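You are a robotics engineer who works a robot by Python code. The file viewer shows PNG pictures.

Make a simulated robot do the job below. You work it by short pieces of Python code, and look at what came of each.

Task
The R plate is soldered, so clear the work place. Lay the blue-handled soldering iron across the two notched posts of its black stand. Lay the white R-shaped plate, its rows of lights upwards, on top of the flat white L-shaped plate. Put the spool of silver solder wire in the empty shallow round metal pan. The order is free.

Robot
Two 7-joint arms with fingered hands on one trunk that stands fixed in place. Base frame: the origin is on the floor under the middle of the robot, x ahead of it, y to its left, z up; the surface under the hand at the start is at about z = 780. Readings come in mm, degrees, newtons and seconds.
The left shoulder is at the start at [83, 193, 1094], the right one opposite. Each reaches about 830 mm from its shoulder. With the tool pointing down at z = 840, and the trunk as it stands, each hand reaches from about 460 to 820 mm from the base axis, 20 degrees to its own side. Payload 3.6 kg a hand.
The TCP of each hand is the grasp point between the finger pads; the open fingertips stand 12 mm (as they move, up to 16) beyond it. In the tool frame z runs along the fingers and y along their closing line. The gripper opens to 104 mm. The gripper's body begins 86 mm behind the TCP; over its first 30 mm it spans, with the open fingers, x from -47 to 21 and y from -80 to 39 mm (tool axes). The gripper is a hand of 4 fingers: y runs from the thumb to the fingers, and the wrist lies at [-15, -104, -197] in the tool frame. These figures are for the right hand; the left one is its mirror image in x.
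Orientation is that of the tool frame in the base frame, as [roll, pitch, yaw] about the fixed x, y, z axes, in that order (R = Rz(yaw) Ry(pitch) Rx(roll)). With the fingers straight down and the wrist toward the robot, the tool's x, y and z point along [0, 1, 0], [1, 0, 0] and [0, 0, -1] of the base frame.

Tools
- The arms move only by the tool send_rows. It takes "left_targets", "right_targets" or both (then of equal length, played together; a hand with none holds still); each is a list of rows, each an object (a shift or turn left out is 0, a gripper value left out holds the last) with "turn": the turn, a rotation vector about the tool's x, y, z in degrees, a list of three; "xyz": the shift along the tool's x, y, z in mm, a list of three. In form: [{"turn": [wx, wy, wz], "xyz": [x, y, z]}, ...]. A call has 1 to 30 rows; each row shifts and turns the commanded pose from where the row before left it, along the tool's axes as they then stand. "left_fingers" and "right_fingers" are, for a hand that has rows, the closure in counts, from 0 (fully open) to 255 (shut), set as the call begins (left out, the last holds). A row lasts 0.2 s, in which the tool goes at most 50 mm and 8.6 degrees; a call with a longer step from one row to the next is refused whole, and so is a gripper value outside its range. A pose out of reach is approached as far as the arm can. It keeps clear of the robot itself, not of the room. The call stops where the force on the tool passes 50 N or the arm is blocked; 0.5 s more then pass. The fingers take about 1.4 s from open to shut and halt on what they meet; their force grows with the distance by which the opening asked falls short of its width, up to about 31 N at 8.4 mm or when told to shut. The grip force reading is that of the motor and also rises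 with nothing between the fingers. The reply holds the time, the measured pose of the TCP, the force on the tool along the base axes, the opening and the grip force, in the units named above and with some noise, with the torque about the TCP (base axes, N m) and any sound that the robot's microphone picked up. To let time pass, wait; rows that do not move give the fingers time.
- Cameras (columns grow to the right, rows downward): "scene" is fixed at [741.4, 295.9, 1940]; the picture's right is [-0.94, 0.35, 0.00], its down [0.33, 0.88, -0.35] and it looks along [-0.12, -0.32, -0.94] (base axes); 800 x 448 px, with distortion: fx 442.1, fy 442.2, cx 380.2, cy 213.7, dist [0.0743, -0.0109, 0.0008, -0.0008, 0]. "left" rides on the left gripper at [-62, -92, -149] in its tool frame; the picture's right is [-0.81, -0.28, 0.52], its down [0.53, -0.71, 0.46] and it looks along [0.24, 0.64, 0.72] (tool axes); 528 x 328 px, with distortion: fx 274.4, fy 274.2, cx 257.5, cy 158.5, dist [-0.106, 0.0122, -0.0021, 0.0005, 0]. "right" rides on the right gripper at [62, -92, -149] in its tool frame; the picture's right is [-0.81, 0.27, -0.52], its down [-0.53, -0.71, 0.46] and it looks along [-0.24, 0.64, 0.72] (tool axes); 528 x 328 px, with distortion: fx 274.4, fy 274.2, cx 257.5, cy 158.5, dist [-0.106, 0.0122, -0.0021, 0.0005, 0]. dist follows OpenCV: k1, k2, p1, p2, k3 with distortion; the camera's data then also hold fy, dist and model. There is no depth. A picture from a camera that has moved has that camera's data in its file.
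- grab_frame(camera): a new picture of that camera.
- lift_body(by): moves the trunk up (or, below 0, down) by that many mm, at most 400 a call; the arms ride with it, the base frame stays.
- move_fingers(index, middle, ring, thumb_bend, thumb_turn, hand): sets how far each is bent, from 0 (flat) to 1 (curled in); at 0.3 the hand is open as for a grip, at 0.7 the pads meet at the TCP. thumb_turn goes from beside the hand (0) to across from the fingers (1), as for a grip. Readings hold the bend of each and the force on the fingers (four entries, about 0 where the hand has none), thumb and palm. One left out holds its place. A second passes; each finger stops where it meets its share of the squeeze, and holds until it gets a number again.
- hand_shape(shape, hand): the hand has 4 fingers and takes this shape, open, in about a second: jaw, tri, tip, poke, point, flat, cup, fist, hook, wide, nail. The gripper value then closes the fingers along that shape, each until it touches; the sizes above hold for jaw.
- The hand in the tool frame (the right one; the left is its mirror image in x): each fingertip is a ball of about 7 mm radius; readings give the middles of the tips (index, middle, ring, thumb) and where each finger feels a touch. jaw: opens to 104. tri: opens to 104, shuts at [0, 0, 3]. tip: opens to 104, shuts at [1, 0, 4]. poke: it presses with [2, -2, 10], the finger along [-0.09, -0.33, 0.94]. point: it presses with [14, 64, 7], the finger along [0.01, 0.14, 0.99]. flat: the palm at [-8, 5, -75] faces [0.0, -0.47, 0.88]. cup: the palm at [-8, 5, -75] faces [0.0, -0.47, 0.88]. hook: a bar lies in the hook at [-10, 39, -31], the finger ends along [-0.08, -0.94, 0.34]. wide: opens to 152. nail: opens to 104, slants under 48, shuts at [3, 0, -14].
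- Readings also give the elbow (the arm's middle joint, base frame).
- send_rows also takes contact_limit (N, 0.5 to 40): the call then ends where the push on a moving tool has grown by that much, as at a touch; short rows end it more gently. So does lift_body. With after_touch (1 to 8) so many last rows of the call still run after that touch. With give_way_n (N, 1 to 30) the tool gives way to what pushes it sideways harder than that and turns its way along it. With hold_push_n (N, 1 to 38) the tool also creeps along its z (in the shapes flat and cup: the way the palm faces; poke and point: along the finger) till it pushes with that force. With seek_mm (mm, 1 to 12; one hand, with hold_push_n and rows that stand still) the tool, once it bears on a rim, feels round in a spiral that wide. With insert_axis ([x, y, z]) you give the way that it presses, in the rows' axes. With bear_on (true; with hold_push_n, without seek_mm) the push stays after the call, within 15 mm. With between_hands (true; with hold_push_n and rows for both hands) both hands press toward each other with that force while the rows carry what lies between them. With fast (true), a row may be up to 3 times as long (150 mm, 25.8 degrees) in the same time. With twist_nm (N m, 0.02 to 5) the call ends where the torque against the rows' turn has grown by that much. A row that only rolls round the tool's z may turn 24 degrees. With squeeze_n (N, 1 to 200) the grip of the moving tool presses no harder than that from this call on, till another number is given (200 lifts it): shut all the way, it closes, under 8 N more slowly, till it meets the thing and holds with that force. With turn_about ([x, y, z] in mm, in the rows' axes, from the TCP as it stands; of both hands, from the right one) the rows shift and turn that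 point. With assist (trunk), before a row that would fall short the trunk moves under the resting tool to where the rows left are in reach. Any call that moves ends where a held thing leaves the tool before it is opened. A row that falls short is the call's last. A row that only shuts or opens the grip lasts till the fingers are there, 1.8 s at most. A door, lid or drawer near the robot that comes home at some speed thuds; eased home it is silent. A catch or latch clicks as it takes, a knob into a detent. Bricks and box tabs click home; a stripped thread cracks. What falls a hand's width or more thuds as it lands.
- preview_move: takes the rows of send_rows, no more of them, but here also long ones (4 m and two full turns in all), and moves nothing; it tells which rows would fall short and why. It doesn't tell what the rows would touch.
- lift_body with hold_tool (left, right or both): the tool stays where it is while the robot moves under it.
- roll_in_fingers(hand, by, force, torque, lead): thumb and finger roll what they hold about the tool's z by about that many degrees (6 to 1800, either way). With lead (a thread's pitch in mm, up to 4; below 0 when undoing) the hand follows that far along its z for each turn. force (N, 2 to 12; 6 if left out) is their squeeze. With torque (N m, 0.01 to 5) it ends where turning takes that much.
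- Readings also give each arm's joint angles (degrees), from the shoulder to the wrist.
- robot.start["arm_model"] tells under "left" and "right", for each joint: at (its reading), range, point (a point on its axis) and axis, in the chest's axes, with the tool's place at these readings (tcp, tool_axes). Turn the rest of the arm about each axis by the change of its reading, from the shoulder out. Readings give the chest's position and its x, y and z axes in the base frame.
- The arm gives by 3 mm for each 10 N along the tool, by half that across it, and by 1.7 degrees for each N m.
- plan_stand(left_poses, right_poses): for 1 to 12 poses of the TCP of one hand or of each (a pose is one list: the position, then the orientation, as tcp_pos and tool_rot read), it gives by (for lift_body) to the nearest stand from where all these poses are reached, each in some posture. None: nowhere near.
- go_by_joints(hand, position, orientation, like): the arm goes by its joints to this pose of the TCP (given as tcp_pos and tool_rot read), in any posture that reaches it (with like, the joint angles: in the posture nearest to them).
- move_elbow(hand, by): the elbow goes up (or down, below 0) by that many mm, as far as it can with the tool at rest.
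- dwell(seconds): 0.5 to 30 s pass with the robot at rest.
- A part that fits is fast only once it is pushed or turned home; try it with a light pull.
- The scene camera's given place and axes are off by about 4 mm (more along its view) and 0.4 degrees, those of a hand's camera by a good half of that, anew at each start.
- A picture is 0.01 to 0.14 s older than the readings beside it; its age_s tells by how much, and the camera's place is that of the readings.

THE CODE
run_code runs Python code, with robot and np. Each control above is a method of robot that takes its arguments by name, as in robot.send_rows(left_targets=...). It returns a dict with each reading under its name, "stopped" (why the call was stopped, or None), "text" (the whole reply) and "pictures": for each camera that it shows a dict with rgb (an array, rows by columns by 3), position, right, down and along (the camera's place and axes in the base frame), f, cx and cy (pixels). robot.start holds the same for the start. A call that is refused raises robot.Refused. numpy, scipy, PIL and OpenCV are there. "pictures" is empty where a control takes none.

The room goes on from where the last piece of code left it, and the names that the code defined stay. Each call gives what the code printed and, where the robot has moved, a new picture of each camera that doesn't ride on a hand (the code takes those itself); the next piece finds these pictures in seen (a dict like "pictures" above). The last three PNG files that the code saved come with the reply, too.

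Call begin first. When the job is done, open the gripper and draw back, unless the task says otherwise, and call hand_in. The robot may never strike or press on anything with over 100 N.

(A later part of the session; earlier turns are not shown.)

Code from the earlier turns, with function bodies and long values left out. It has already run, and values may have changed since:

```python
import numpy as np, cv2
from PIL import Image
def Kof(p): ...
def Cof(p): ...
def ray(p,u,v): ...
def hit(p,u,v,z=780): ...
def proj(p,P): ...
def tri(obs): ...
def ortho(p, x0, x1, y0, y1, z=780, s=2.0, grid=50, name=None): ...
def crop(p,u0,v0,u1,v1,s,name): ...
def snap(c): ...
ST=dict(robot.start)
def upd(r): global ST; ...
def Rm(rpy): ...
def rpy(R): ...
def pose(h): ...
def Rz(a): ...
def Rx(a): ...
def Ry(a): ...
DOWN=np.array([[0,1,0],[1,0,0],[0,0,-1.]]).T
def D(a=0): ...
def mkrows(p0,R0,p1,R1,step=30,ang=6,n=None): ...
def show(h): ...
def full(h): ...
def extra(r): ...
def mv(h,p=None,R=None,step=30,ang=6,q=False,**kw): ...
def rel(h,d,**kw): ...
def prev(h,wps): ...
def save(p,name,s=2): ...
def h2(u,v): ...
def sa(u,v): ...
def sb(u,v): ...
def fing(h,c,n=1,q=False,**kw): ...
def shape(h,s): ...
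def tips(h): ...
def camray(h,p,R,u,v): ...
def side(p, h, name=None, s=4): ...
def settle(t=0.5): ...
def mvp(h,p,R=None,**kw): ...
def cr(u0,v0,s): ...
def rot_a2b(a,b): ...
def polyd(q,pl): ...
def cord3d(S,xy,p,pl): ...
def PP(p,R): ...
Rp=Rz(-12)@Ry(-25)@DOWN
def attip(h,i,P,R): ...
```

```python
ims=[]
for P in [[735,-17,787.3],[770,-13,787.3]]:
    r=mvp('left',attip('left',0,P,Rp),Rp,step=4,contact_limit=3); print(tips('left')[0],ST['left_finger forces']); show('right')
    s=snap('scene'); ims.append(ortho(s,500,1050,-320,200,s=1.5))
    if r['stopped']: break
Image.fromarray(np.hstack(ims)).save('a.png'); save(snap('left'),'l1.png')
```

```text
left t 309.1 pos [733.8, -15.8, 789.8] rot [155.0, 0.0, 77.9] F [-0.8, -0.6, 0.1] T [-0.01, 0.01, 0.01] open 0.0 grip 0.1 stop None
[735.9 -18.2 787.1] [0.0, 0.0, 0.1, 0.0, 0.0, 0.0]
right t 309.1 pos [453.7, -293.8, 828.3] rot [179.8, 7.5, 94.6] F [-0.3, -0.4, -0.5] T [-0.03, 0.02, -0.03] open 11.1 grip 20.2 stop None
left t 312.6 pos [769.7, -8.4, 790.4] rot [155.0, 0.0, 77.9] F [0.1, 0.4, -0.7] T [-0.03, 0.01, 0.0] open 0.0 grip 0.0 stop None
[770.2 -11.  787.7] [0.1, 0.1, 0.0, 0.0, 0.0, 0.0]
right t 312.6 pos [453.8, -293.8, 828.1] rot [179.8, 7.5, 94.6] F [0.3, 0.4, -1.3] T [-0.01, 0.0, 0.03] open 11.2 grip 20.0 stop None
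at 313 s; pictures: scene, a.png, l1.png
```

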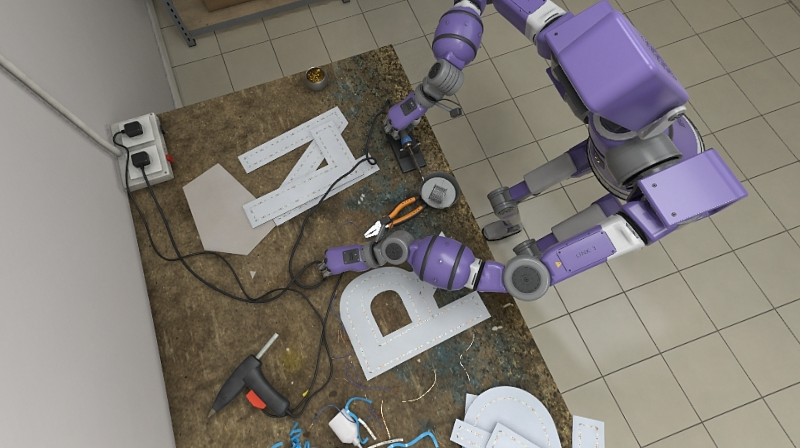

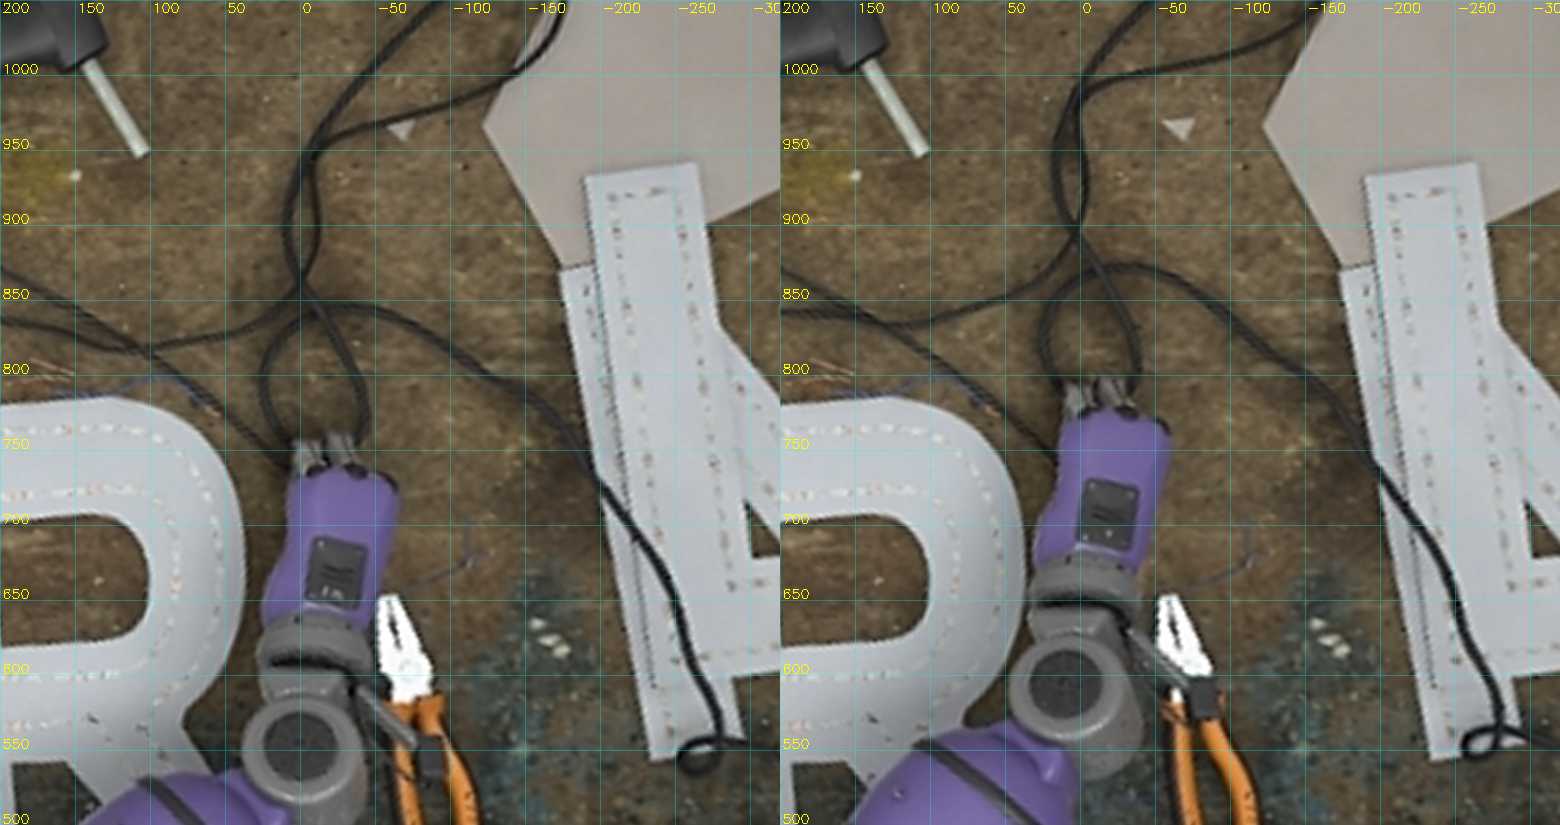

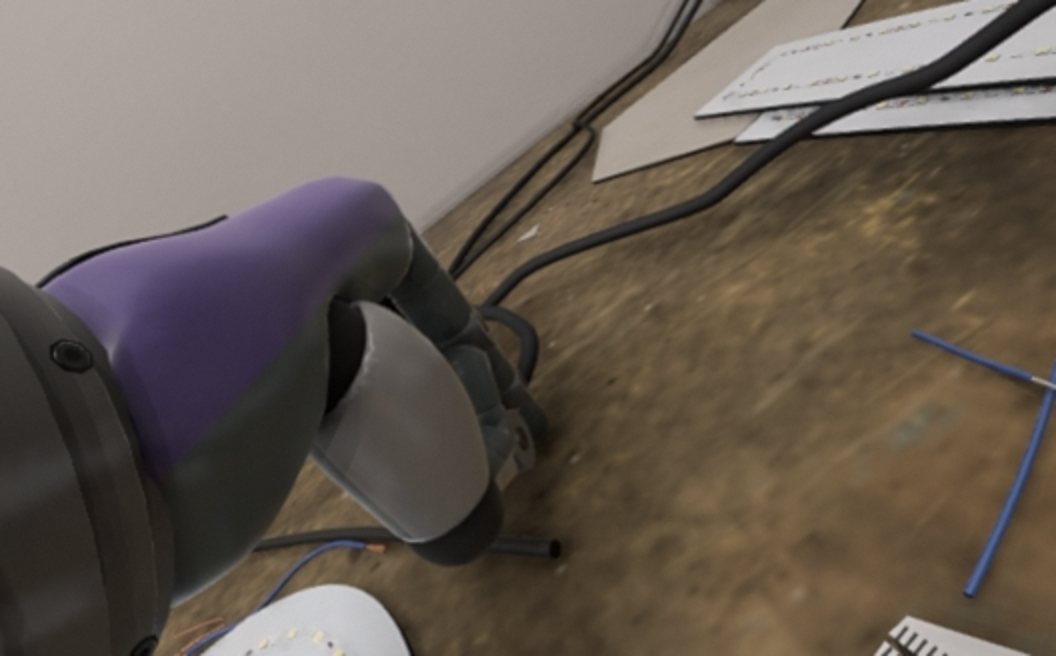

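```python
mvp('left',attip('left',0,[760,-13,795],Rp),Rp,step=4); mv('left',attip('left',0,[750,-10,860],Rp),Rp,step=12)
save(snap('left'),'l1.png')
Rl=Rz(-60)@Ry(-20)@DOWN
mv('left',[650,0,900],Rz(-35)@Ry(-20)@DOWN,q=True); mvp('left',[560,-40,880],Rl)
full('right')
L15=snap('left'); crop(L15,250,0,480,180,5,'a.png'); save(snap('right'),'r1.png')
```

```text
left t 314.9 pos [758.9, -12.1, 796.9] rot [155.0, 0.0, 77.9] F [0.2, 0.6, -0.4] T [-0.01, -0.01, 0.01] open 0.0 grip 0.1 stop None
left t 316.5 pos [747.7, -6.7, 863.1] rot [155.0, 0.0, 78.4] F [-0.5, 0.1, -0.6] T [-0.01, 0.0, 0.03] open 0.0 grip 0.0 stop None
  >> left joints allow a turn about the tool's z of: [30.0, -80.0]
left t 320.1 pos [560.0, -40.1, 879.1] rot [160.0, 0.1, 29.8] F [-0.1, 0.6, -0.1] T [0.0, -0.03, 0.01] open 0.0 grip 0.0 stop None
right t 320.1 pos [453.8, -293.8, 828.1] rot [179.7, 7.3, 94.6] F [0.3, 0.2, -1.0] T [0.01, 0.0, 0.02] open 10.6 grip 20.1 stop None
    {'shape': 'jaw', 'bend': [0.65, 0.66, 0.67, 0.63, 1.0], 'finger forces': [10.8, 6.9, 2.4, 0.0, 19.5, 0.0], 'fingertips': [[6.4, 12.3, 4.5], [-12.3, 12.0, 3.1], [-26.3, 11.3, 0.1], [1.3, -16.8, 3.0]], 'joint angles': [99.8, 82.4, -81.1, 133.6, 43.1, -63.6, 55.5], 'elbow': [149.5, -497.4, 1070.7]}
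at 320 s; pictures: scene, l1.png, a.png, r1.png
```

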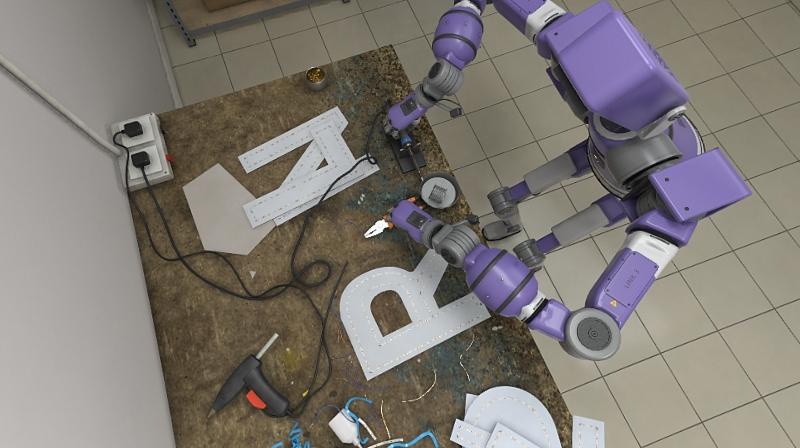

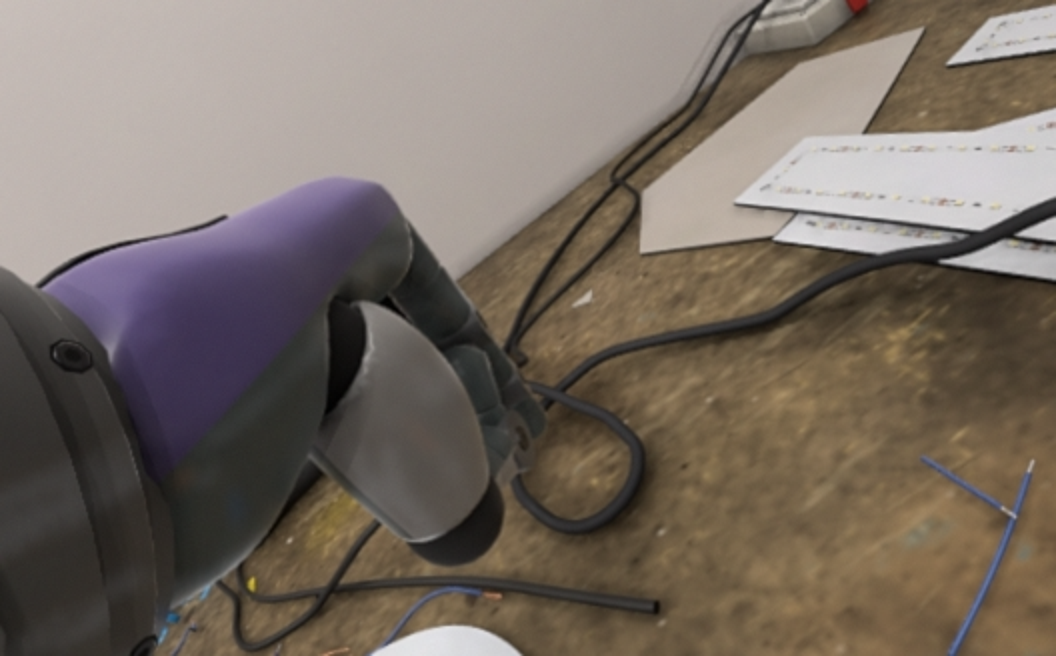

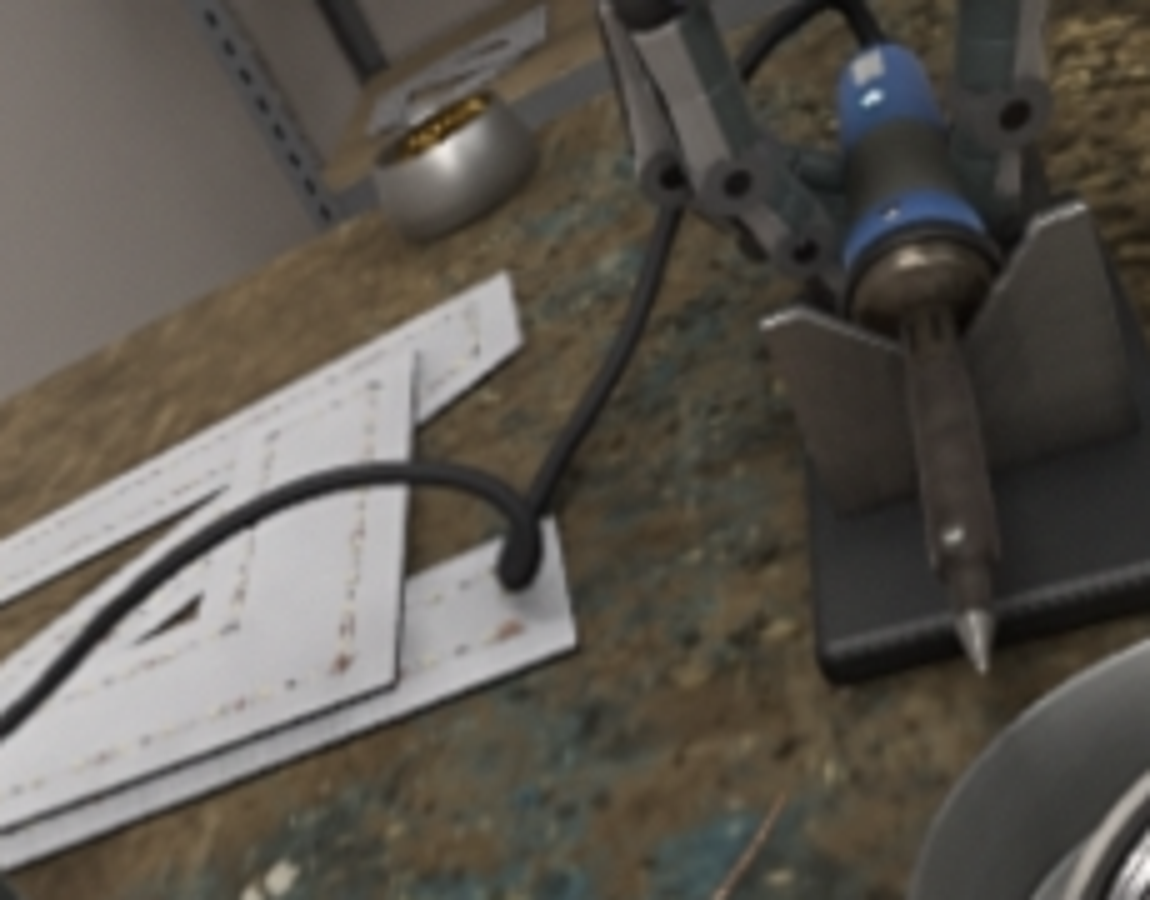

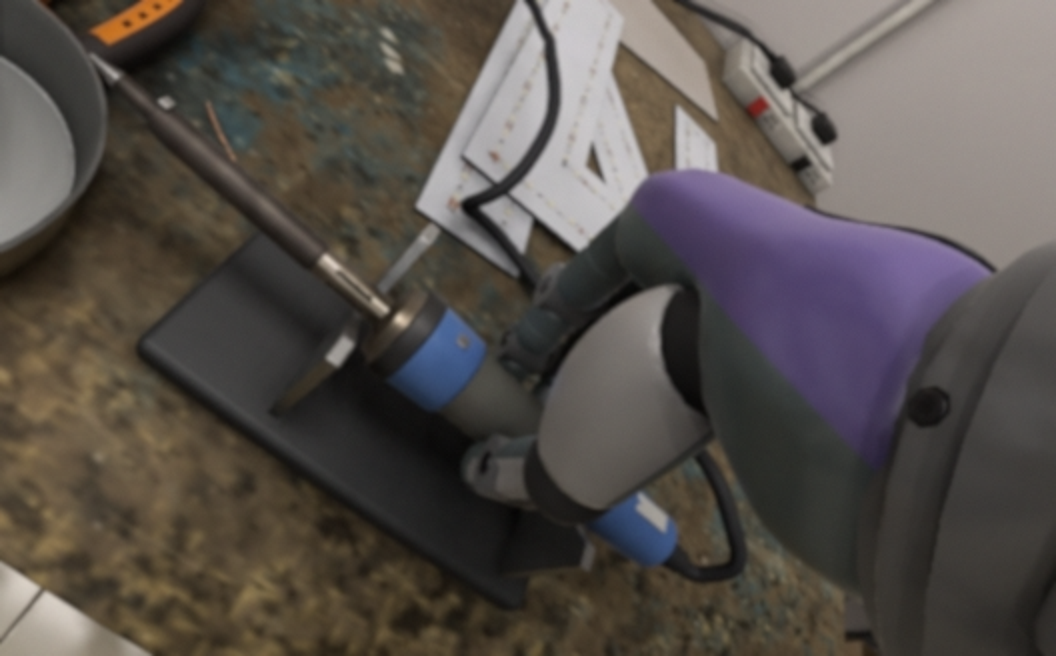

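```python
p0,R_=pose('right')
mvp('right',p0+[-1.5,0,-8],R_,step=1,contact_limit=1.8)
crop(snap('left'),250,0,480,180,4,'a.png')
fing('right',205,n=3); fing('right',180,n=3); fing('right',140,n=3); settle(1.5)
crop(snap('left'),250,0,480,180,4,'b.png'); save(snap('right'),'r1.png')
```

```text
STOP stopped in row 3 (right hand): the force on the tool changed by as much as was asked; the commanded pose now lies on the row's line, as far along as the tool got
  >> right joints allow a turn about the tool's z of: [110.0, -220.0] | stopped in row 3 (right hand): the force on the tool changed by as much as was asked; the commanded pose now lies on the row's line, as far along as the tool got
right t 322.2 pos [452.1, -293.7, 826.9] rot [179.8, 7.4, 94.6] F [-0.2, 1.0, -1.0] T [0.0, 0.01, 0.02] open 10.5 grip 20.0 stop None
right t 323.9 pos [451.9, -293.8, 827.0] rot [179.7, 7.2, 94.6] F [0.0, -0.7, 0.5] T [-0.04, 0.04, 0.02] open 21.5 grip 0.0 stop None
    {'shape': 'jaw', 'bend': [0.62, 0.62, 0.62, 0.62, 1.0], 'finger forces': [0.0, 0.1, 0.1, 0.0, 0.9, 0.0], 'fingertips': [[5.8, 18.1, 4.1], [-11.8, 17.6, 3.8], [-27.2, 19.1, 0.1], [0.3, -20.5, 4.0]], 'joint angles': [99.6, 82.4, -81.1, 133.7, 42.8, -63.6, 55.7], 'elbow': [148.5, -498.2, 1069.8]}
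  >> right joints allow a turn about the tool's z of: [110.0, -220.0]
right t 324.9 pos [452.2, -293.8, 827.0] rot [179.7, 7.2, 94.6] F [-0.2, 0.1, -0.2] T [0.01, 0.01, -0.05] open 31.6 grip 0.1 stop None
    {'shape': 'jaw', 'bend': [0.58, 0.58, 0.58, 0.58, 1.0], 'finger forces': [0.0, 0.0, 0.0, 0.1, 0.0, 0.1], 'fingertips': [[6.0, 22.6, 4.0], [-10.9, 23.3, 3.5], [-26.8, 23.0, 1.0], [-0.6, -22.4, 2.9]], 'joint angles': [99.6, 82.4, -81.1, 133.6, 42.8, -63.6, 55.7], 'elbow': [147.6, -497.7, 1071.8]}
  >> right joints allow a turn about the tool's z of: [110.0, -220.0]
right t 326.1 pos [452.2, -293.8, 826.9] rot [179.7, 7.2, 94.6] F [0.0, 0.2, -0.4] T [-0.01, 0.0, -0.02] open 45.6 grip 0.1 stop None
    {'shape': 'jaw', 'bend': [0.52, 0.52, 0.52, 0.53, 1.0], 'finger forces': [0.1, 0.0, 0.0, 0.1, 0.1, 0.0], 'fingertips': [[7.4, 30.5, 4.0], [-10.9, 30.0, 3.6], [-27.8, 30.6, 0.8], [0.2, -31.3, 2.9]], 'joint angles': [99.6, 82.4, -81.1, 133.6, 42.8, -63.6, 55.7], 'elbow': [147.6, -497.7, 1071.8]}
  >> right joints allow a turn about the tool's z of: [110.0, -220.0]
at 328 s; pictures: scene, a.png, b.png, r1.png
```

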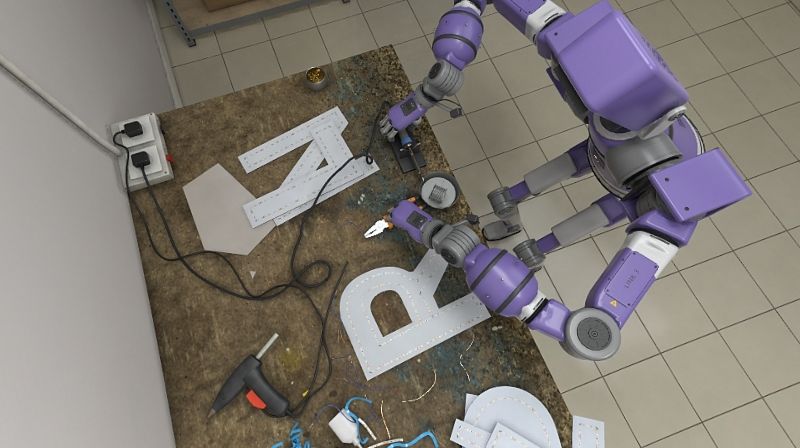

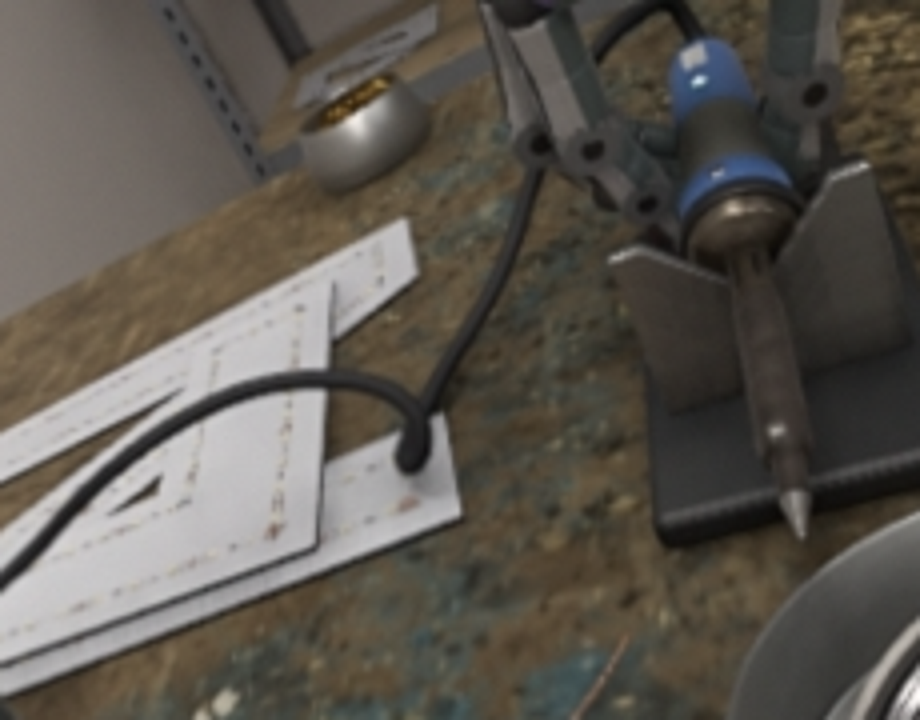

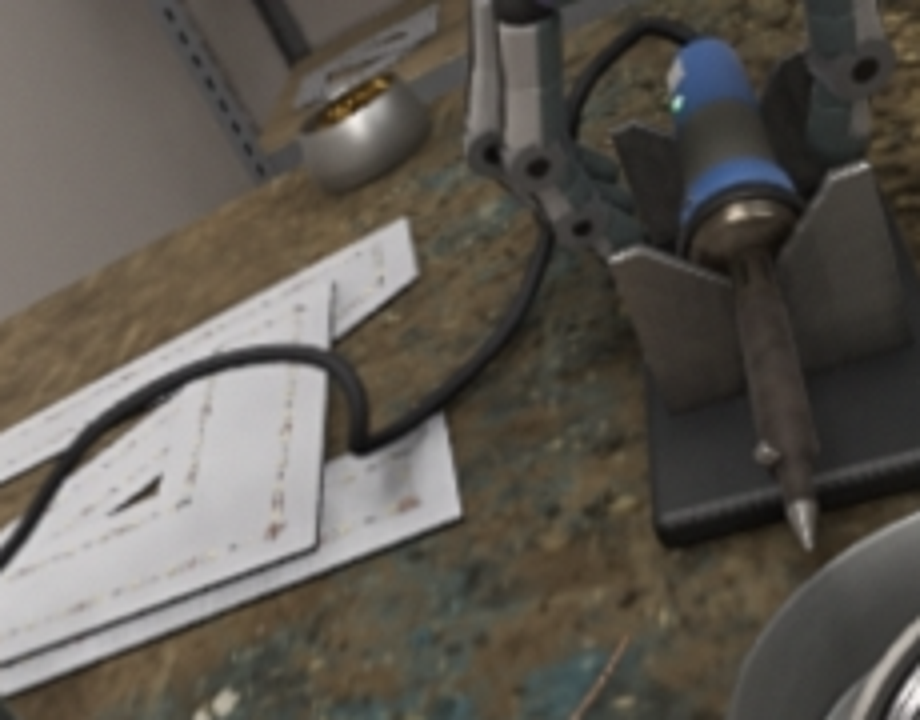

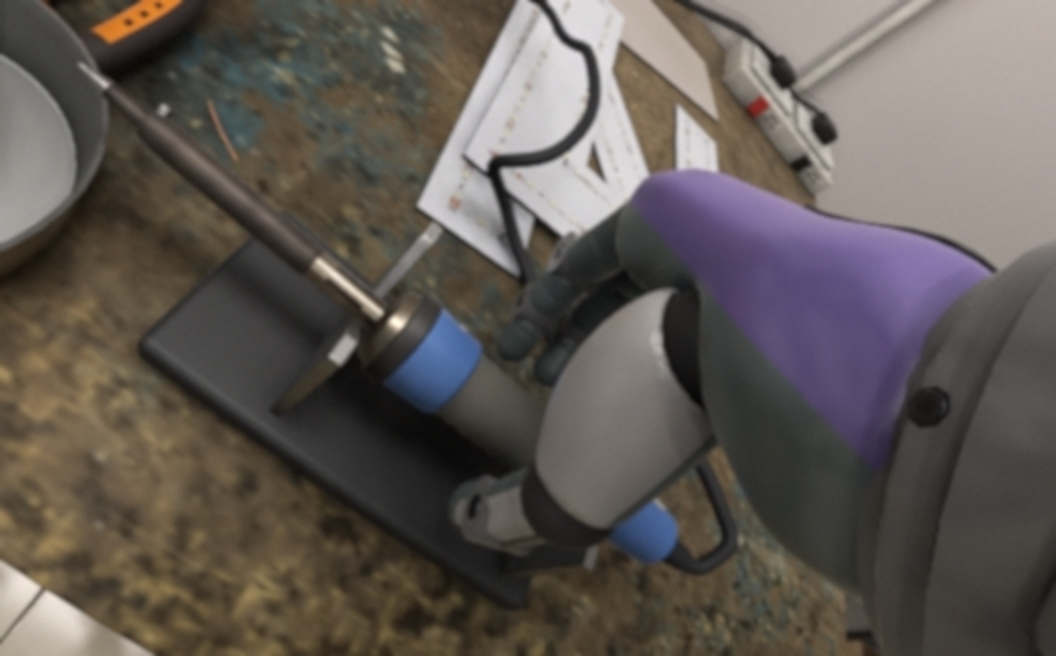

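```python
p0,R_=pose('right')
mvp('right',p0+[0,3,60],R_,step=6,contact_limit=3)
mvp('right',[470,-400,930],D(0),step=20); settle(2)
L16=snap('left'); R11=snap('right'); S9=snap('scene')
crop(L16,200,0,480,200,4,'a.png'); save(R11,'r1.png'); ortho(S9,380,1000,-500,100,s=1.8,name='b.png')
```

```text
right t 331.4 pos [454.3, -291.6, 888.5] rot [179.7, 7.2, 94.6] F [0.6, 0.7, 0.1] T [0.02, -0.02, -0.02] open 45.6 grip 0.1 stop None
right t 334.0 pos [469.4, -399.1, 928.6] rot [-179.9, 0.0, 89.9] F [0.8, 0.6, -0.1] T [0.04, -0.01, -0.01] open 45.7 grip 0.1 stop None
at 336 s; pictures: scene, a.png, r1.png, b.png
```

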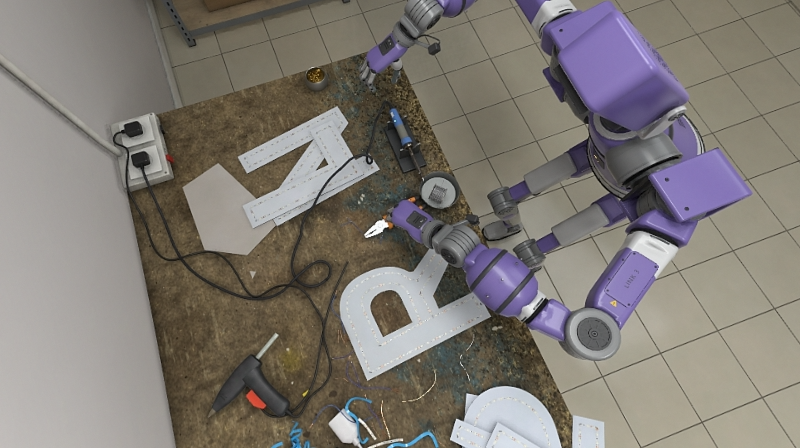

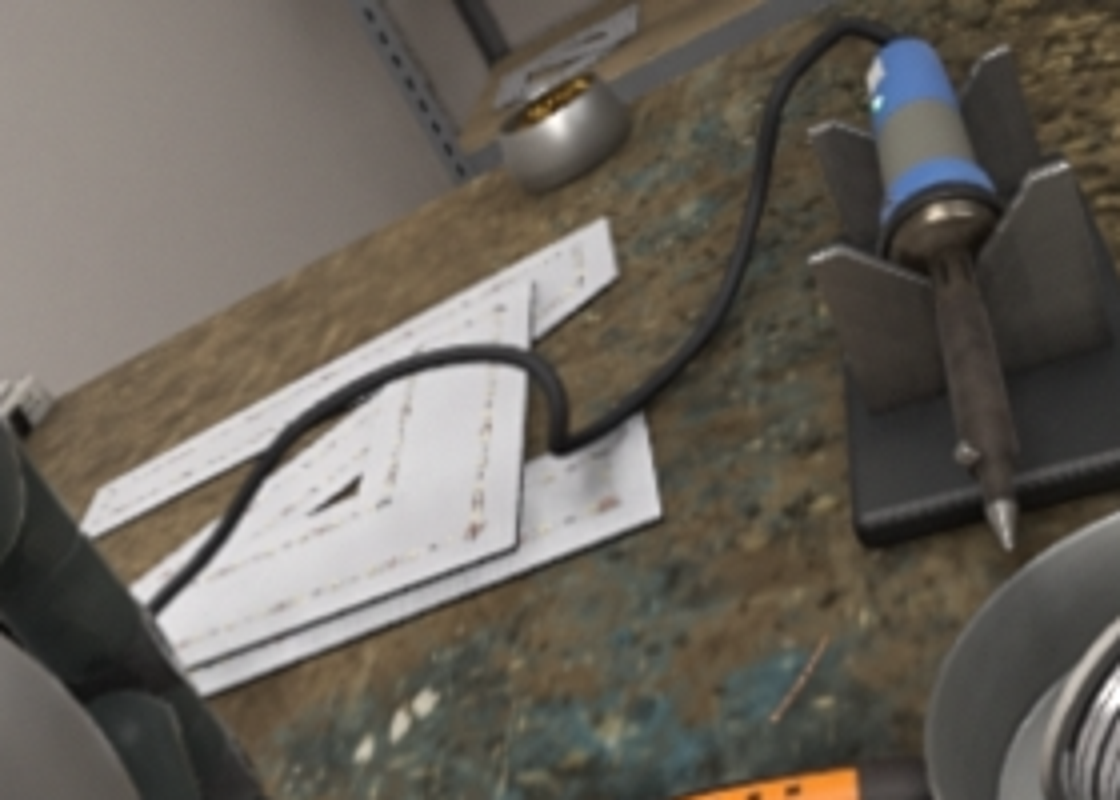

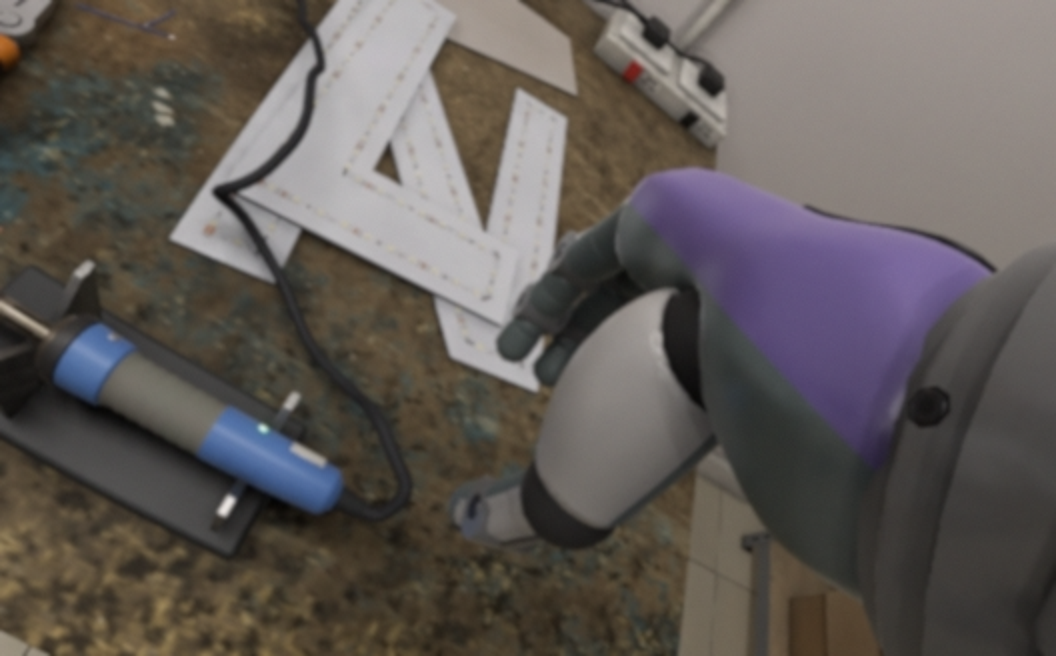

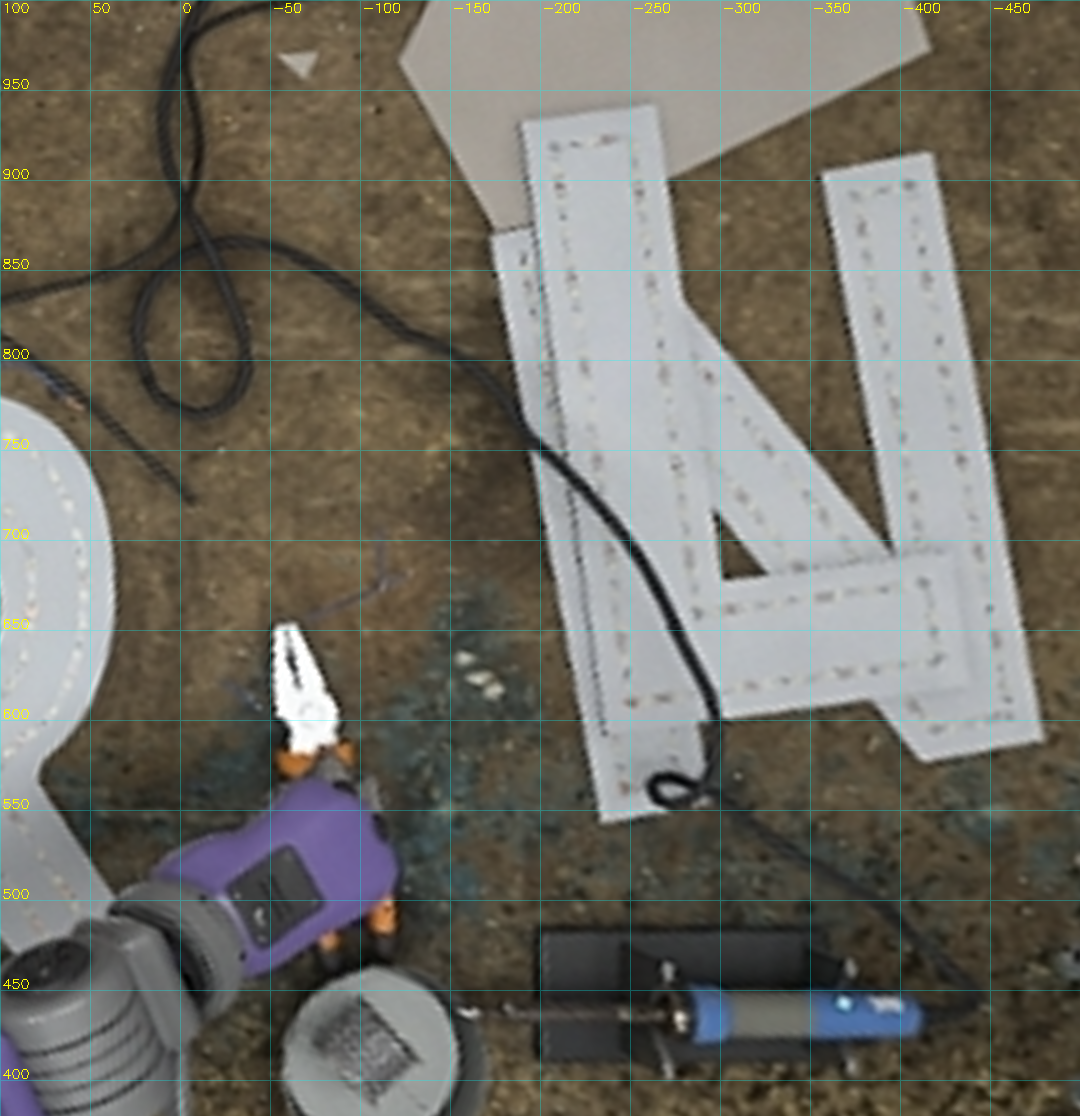

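```python
ld=cr(200,0,4)
xy=[(500,-392),(530,-335),(558,-297),(565,-262),(590,-297),(620,-290),(660,-272),(700,-251),(730,-222),(760,-192),(800,-160)]
plL=[ld(*q) for q in [(840,30),(790,80),(760,170),(745,250),(710,325),(660,385),(600,432),(560,448),(560,405),(535,365),(480,352),(400,368),(330,405),(280,450),(240,505),(205,560),(150,612)]]
plR=[h2(*q) for q in [(405,490),(375,415),(320,355),(280,275),(245,220),(220,192),(265,172),(300,135),(312,85),(320,60),(303,15)]]
C=cord3d(S9,xy,L16,plL); print(); cord3d(S9,xy,R11,plR)
outer=np.array([(425,258),(432,184),(541,193),(543,157),(443,68),(450,3),(567,79),(577,77),(605,50),(640,39),(680,36),(720,45),(755,66),(778,100),(786,130),(773,288)],float)
hole=np.array([(619,199),(624,125),(640,105),(665,101),(690,110),(704,127),(707,142),(701,207)],float)
m1=cv2.moments(outer.astype('f4'));m2=cv2.moments(hole.astype('f4'))
A=m1['m00']-m2['m00']; print(A,(m1['m10']-m2['m10'])/A,(m1['m01']-m2['m01'])/A)
```

```text
[ 506.9 -372.4  813. ] 0.0
[ 531.5 -330.4  788.5] 0.0
[ 558.9 -293.9  786. ] 0.0
[ 569.  -249.5  806. ] 0.0
[ 590.4 -295.5  783. ] 0.0
[ 627.3 -254.6  850. ] 0.0
[ 664.5 -240.9  843.5] 0.1
[ 701.6 -229.5  825.5] 0.0
[ 730.4 -204.6  819. ] 2.5
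[ 759.7 -184.6  797.5] 26.3
[ 800.3 -162.   775. ] 52.2

[ 503.2 -382.8  795.5] 0.0
[ 530.6 -333.1  783.5] 0.0
[ 558.1 -296.7  780.5] 0.0
[ 569.2 -248.8  807.5] 0.1
[ 599.3 -260.5  851.5] 0.1
[ 628.5 -248.8  861.5] 0.0
[ 665.1 -236.3  853. ] 0.7
[ 701.7 -228.1  828.5] 4.4
[ 730.2 -212.6  801. ] 0.0
[ 759.7 -184.4  798. ] 0.0
[ 800.2 -161.8  775.5] 0.0
61707.0 617.2988504815769 163.48957978835463
at 336 s; pictures: none, as the robot has not moved
```

```python
mv('left',[580,150,940],D(-40),q=True); mv('left',[600,420,930],D(-55)); shape('left','jaw')
for pit in (0,):
    Rq=Rz(3)@Ry(-pit)@DOWN
    prev('right',[([560,-100,950],D(0)),([582,166,880],Rq),([582,166,790],Rq),([582,166,880],Rq),([745,-350,880],D(6)),([745,-320,797],D(6))])
print(robot.plan_stand(right_poses=[PP([582,166,790],D(3)),PP([582,166,880],D(3)),PP([760,-380,890],D(6)),PP([745,-320,797],D(6))])['text'])
```

```text
left t 340.5 pos [603.1, 419.6, 930.7] rot [-179.7, 0.2, 34.6] F [0.4, -0.3, 0.3] T [0.05, -0.02, -0.01] open 0.0 grip 0.1 stop None
  >> left joints allow a turn about the tool's z of: [10.0, -190.0]
left t 341.4 pos [602.6, 420.1, 930.6] rot [-179.6, 0.1, 34.7] F [0.3, 0.8, 0.1] T [-0.01, -0.01, 0.0] open 95.4 grip 0.0 stop None
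    {'shape': 'jaw', 'bend': [0.32, 0.35, 0.34, 0.33, 0.97], 'finger forces': [0.0, 0.0, 0.1, 0.1, 0.0, 0.0], 'fingertips': [[-5.6, 56.4, 4.0], [11.3, 52.3, 4.4], [27.7, 54.3, 2.3], [-0.9, -57.0, 2.5]], 'joint angles': [120.7, 56.4, -77.2, 47.3, 114.7, -81.6, -65.3], 'elbow': [281.3, 437.0, 1097.5]}
every row is in reach
right fingertips at the last pose, as now bent (base frame): [[775.0, -311.0, 793.0], [775.0, -328.0, 793.0], [778.0, -344.0, 796.0], [714.0, -324.0, 794.0]]
by: None
at 342 s; pictures: scene
```

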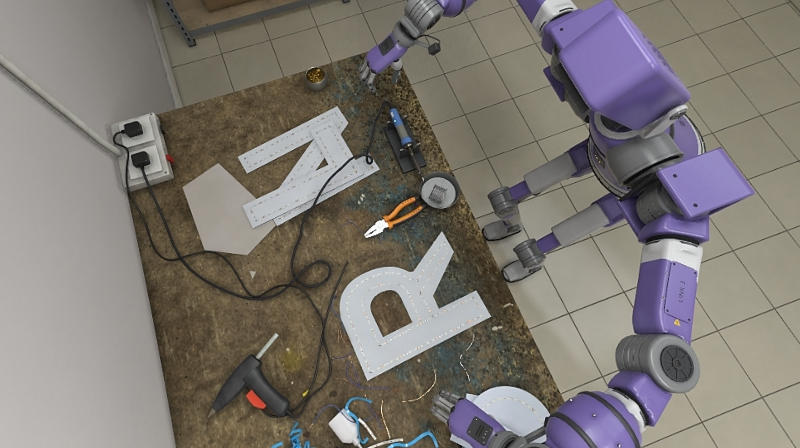

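```python
shape('right','tri'); fing('right',25)
mv('right',[520,-250,960],D(0),q=True); mv('right',[570,0,940],D(2),q=True); mvp('right',[582,166,850],D(3)); full('right')
R12=snap('right'); save(R12,'r1.png'); L17=snap('left'); save(L17,'l1.png')
a=ortho(R12,500,720,90,310,z=783,s=3.5,grid=20); b=ortho(L17,500,720,90,310,z=783,s=3.5,grid=20)
Image.fromarray(np.hstack([a,b])).save('a.png')
```

```text
right t 342.5 pos [469.3, -399.1, 928.3] rot [-179.9, 0.0, 89.9] F [0.6, -0.2, -0.3] T [-0.01, -0.04, -0.02] open 96.9 grip 0.2 stop None
    {'shape': 'tri', 'bend': [0.31, 0.31, 0.92, 0.33, 0.98], 'finger forces': [0.0, 0.0, 0.1, 0.0, 0.0, 0.0], 'fingertips': [[9.0, 58.0, 3.6], [-9.0, 58.5, 3.9], [-26.7, -6.9, -50.7], [0.1, -58.9, 2.6]], 'joint angles': [106.3, 93.9, -68.7, 118.1, 76.5, -60.5, 28.7], 'elbow': [93.4, -504.8, 1105.2]}
right t 343.5 pos [469.3, -399.1, 928.3] rot [-179.9, 0.0, 89.9] F [0.1, 0.1, 0.6] T [-0.02, -0.01, -0.02] open 92.5 grip 0.0 stop None
    {'shape': 'tri', 'bend': [0.34, 0.34, 0.95, 0.35, 0.98], 'finger forces': [0.1, 0.0, 0.0, 0.0, 0.1, 0.0], 'fingertips': [[8.3, 53.6, 4.6], [-9.4, 54.0, 4.2], [-25.4, -7.2, -55.1], [0.6, -53.2, 3.5]], 'joint angles': [106.3, 93.9, -68.7, 118.1, 76.5, -60.5, 28.7], 'elbow': [93.4, -504.8, 1105.2]}
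  >> right joints allow a turn about the tool's z of: [150.0, -180.0]
right t 350.1 pos [580.9, 165.6, 847.3] rot [179.7, 0.3, 93.1] F [0.4, 0.8, -0.4] T [0.0, 0.0, 0.02] open 92.6 grip 0.1 stop None
right t 350.1 pos [580.9, 165.6, 847.3] rot [179.7, 0.3, 93.1] F [0.4, 0.8, -0.4] T [0.0, 0.0, 0.02] open 92.6 grip 0.1 stop None
    {'shape': 'tri', 'bend': [0.34, 0.34, 0.95, 0.35, 0.98], 'finger forces': [0.0, 0.0, 0.1, 0.0, 0.0, 0.2], 'fingertips': [[8.3, 53.6, 4.6], [-9.4, 54.0, 4.2], [-25.4, -7.2, -55.1], [0.2, -54.6, 3.0]], 'joint angles': [112.3, -6.5, -87.0, 70.8, 42.7, -80.9, 76.6], 'elbow': [383.3, -125.2, 1044.5]}
at 350 s; pictures: scene, r1.png, l1.png, a.png
```

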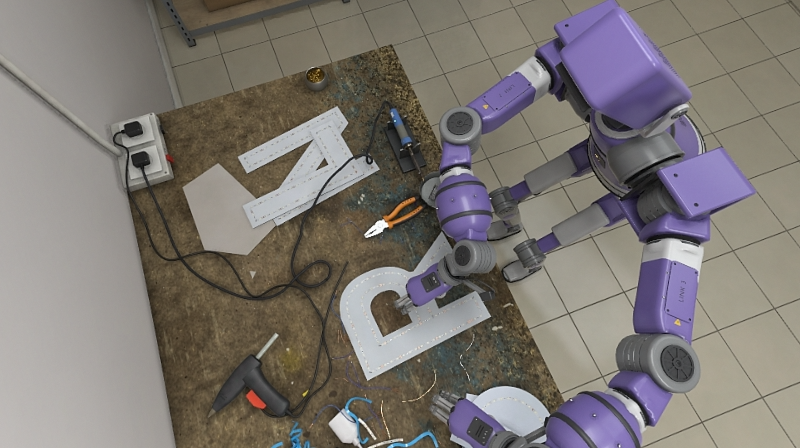

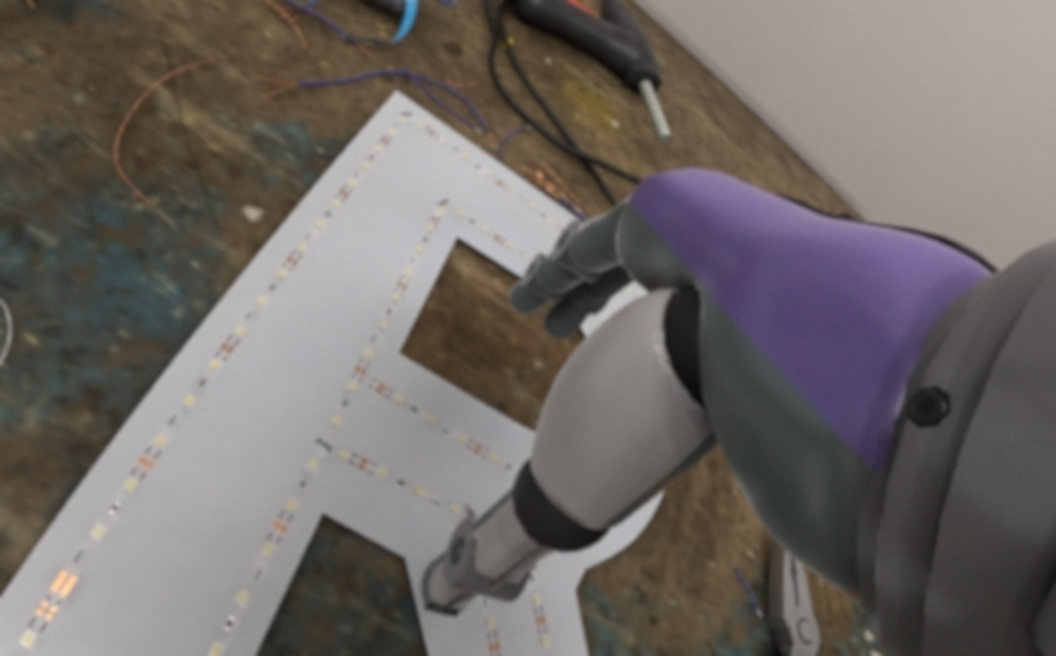

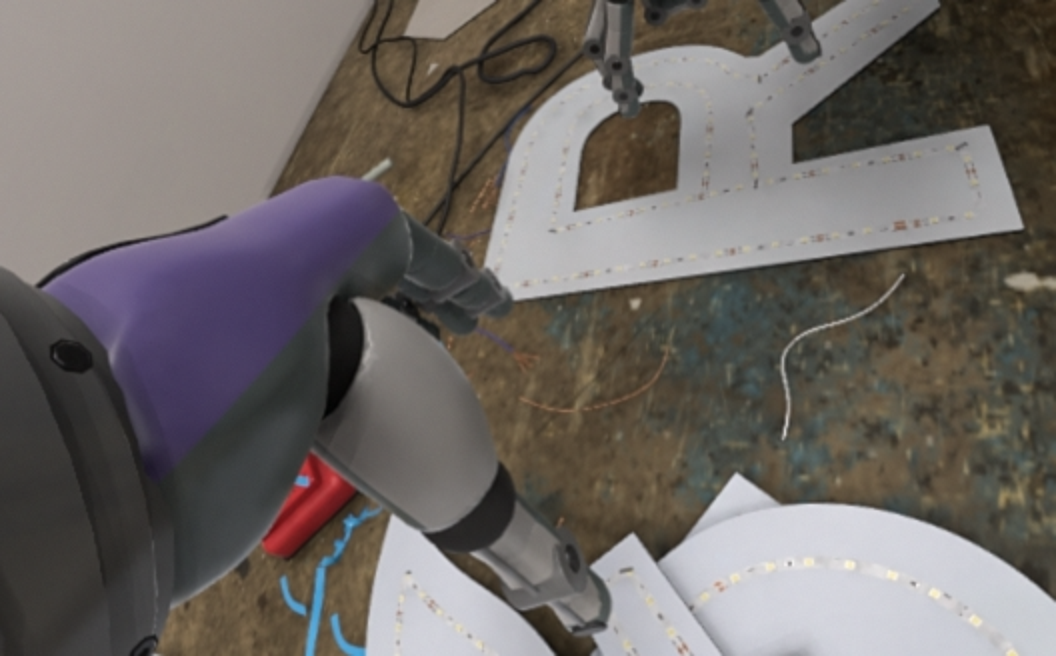

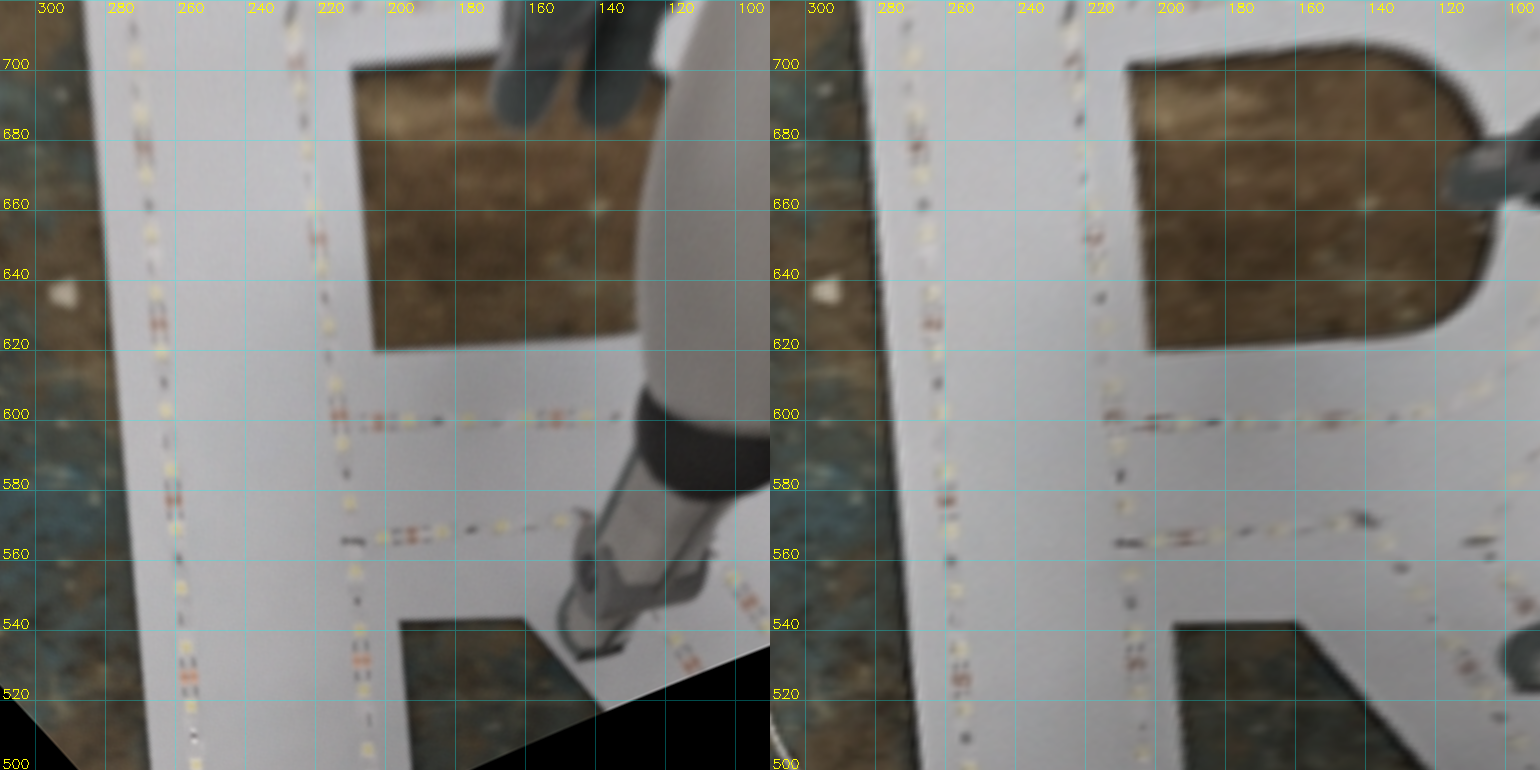

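```python
mvp('right',[582.5,169,803],D(1),step=8)
settle(1.5); F0=np.array(ST['right_ft_force']); T0=np.array(ST['right_ft_torque']); print('F0',F0,T0*100)
mvp('right',[582.5,169,782],D(1),step=1.5,contact_limit=3); full('right'); print(tips('right'))
save(snap('right'),'r1.png'); crop(snap('left'),260,20,460,150,5,'l1.png')
```

```text
right t 352.6 pos [580.9, 170.9, 804.3] rot [-179.6, 0.1, 91.1] F [-0.1, -0.7, 0.3] T [0.01, 0.01, -0.01] open 92.6 grip 0.1 stop None
F0 [1.1 0.7 0.2] [-1. -3.  3.]
STOP stopped in row 11 (right hand): the force on the tool changed by as much as was asked; the commanded pose now lies on the row's line, as far along as the tool got
  >> right joints allow a turn about the tool's z of: [30.0, -90.0] | stopped in row 11 (right hand): the force on the tool changed by as much as was asked; the commanded pose now lies on the row's line, as far along as the tool got
right t 357.9 pos [583.3, 169.8, 791.9] rot [-180.0, 0.0, 91.1] F [0.2, -0.6, 0.3] T [0.02, -0.04, -0.01] open 92.1 grip 0.0 stop None
right t 357.9 pos [583.3, 169.8, 791.9] rot [-180.0, 0.0, 91.1] F [0.2, -0.6, 0.3] T [0.02, -0.04, -0.01] open 92.1 grip 0.0 stop None
    {'shape': 'tri', 'bend': [0.34, 0.34, 0.95, 0.35, 0.98], 'finger forces': [0.1, 0.3, 0.0, 0.0, 0.0, 0.1], 'fingertips': [[8.3, 53.6, 4.6], [-8.3, 54.2, 4.6], [-25.4, -7.2, -55.1], [0.2, -54.6, 3.0]], 'joint angles': [106.6, -8.9, -89.3, 64.9, 38.0, -76.9, 78.7], 'elbow': [374.3, -114.2, 1017.5]}
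[[636.7 179.1 787.3]
 [637.6 162.5 787.3]
 [576.6 144.3 847. ]
 [528.7 169.  788.9]]
at 358 s; pictures: scene, r1.png, l1.png
```

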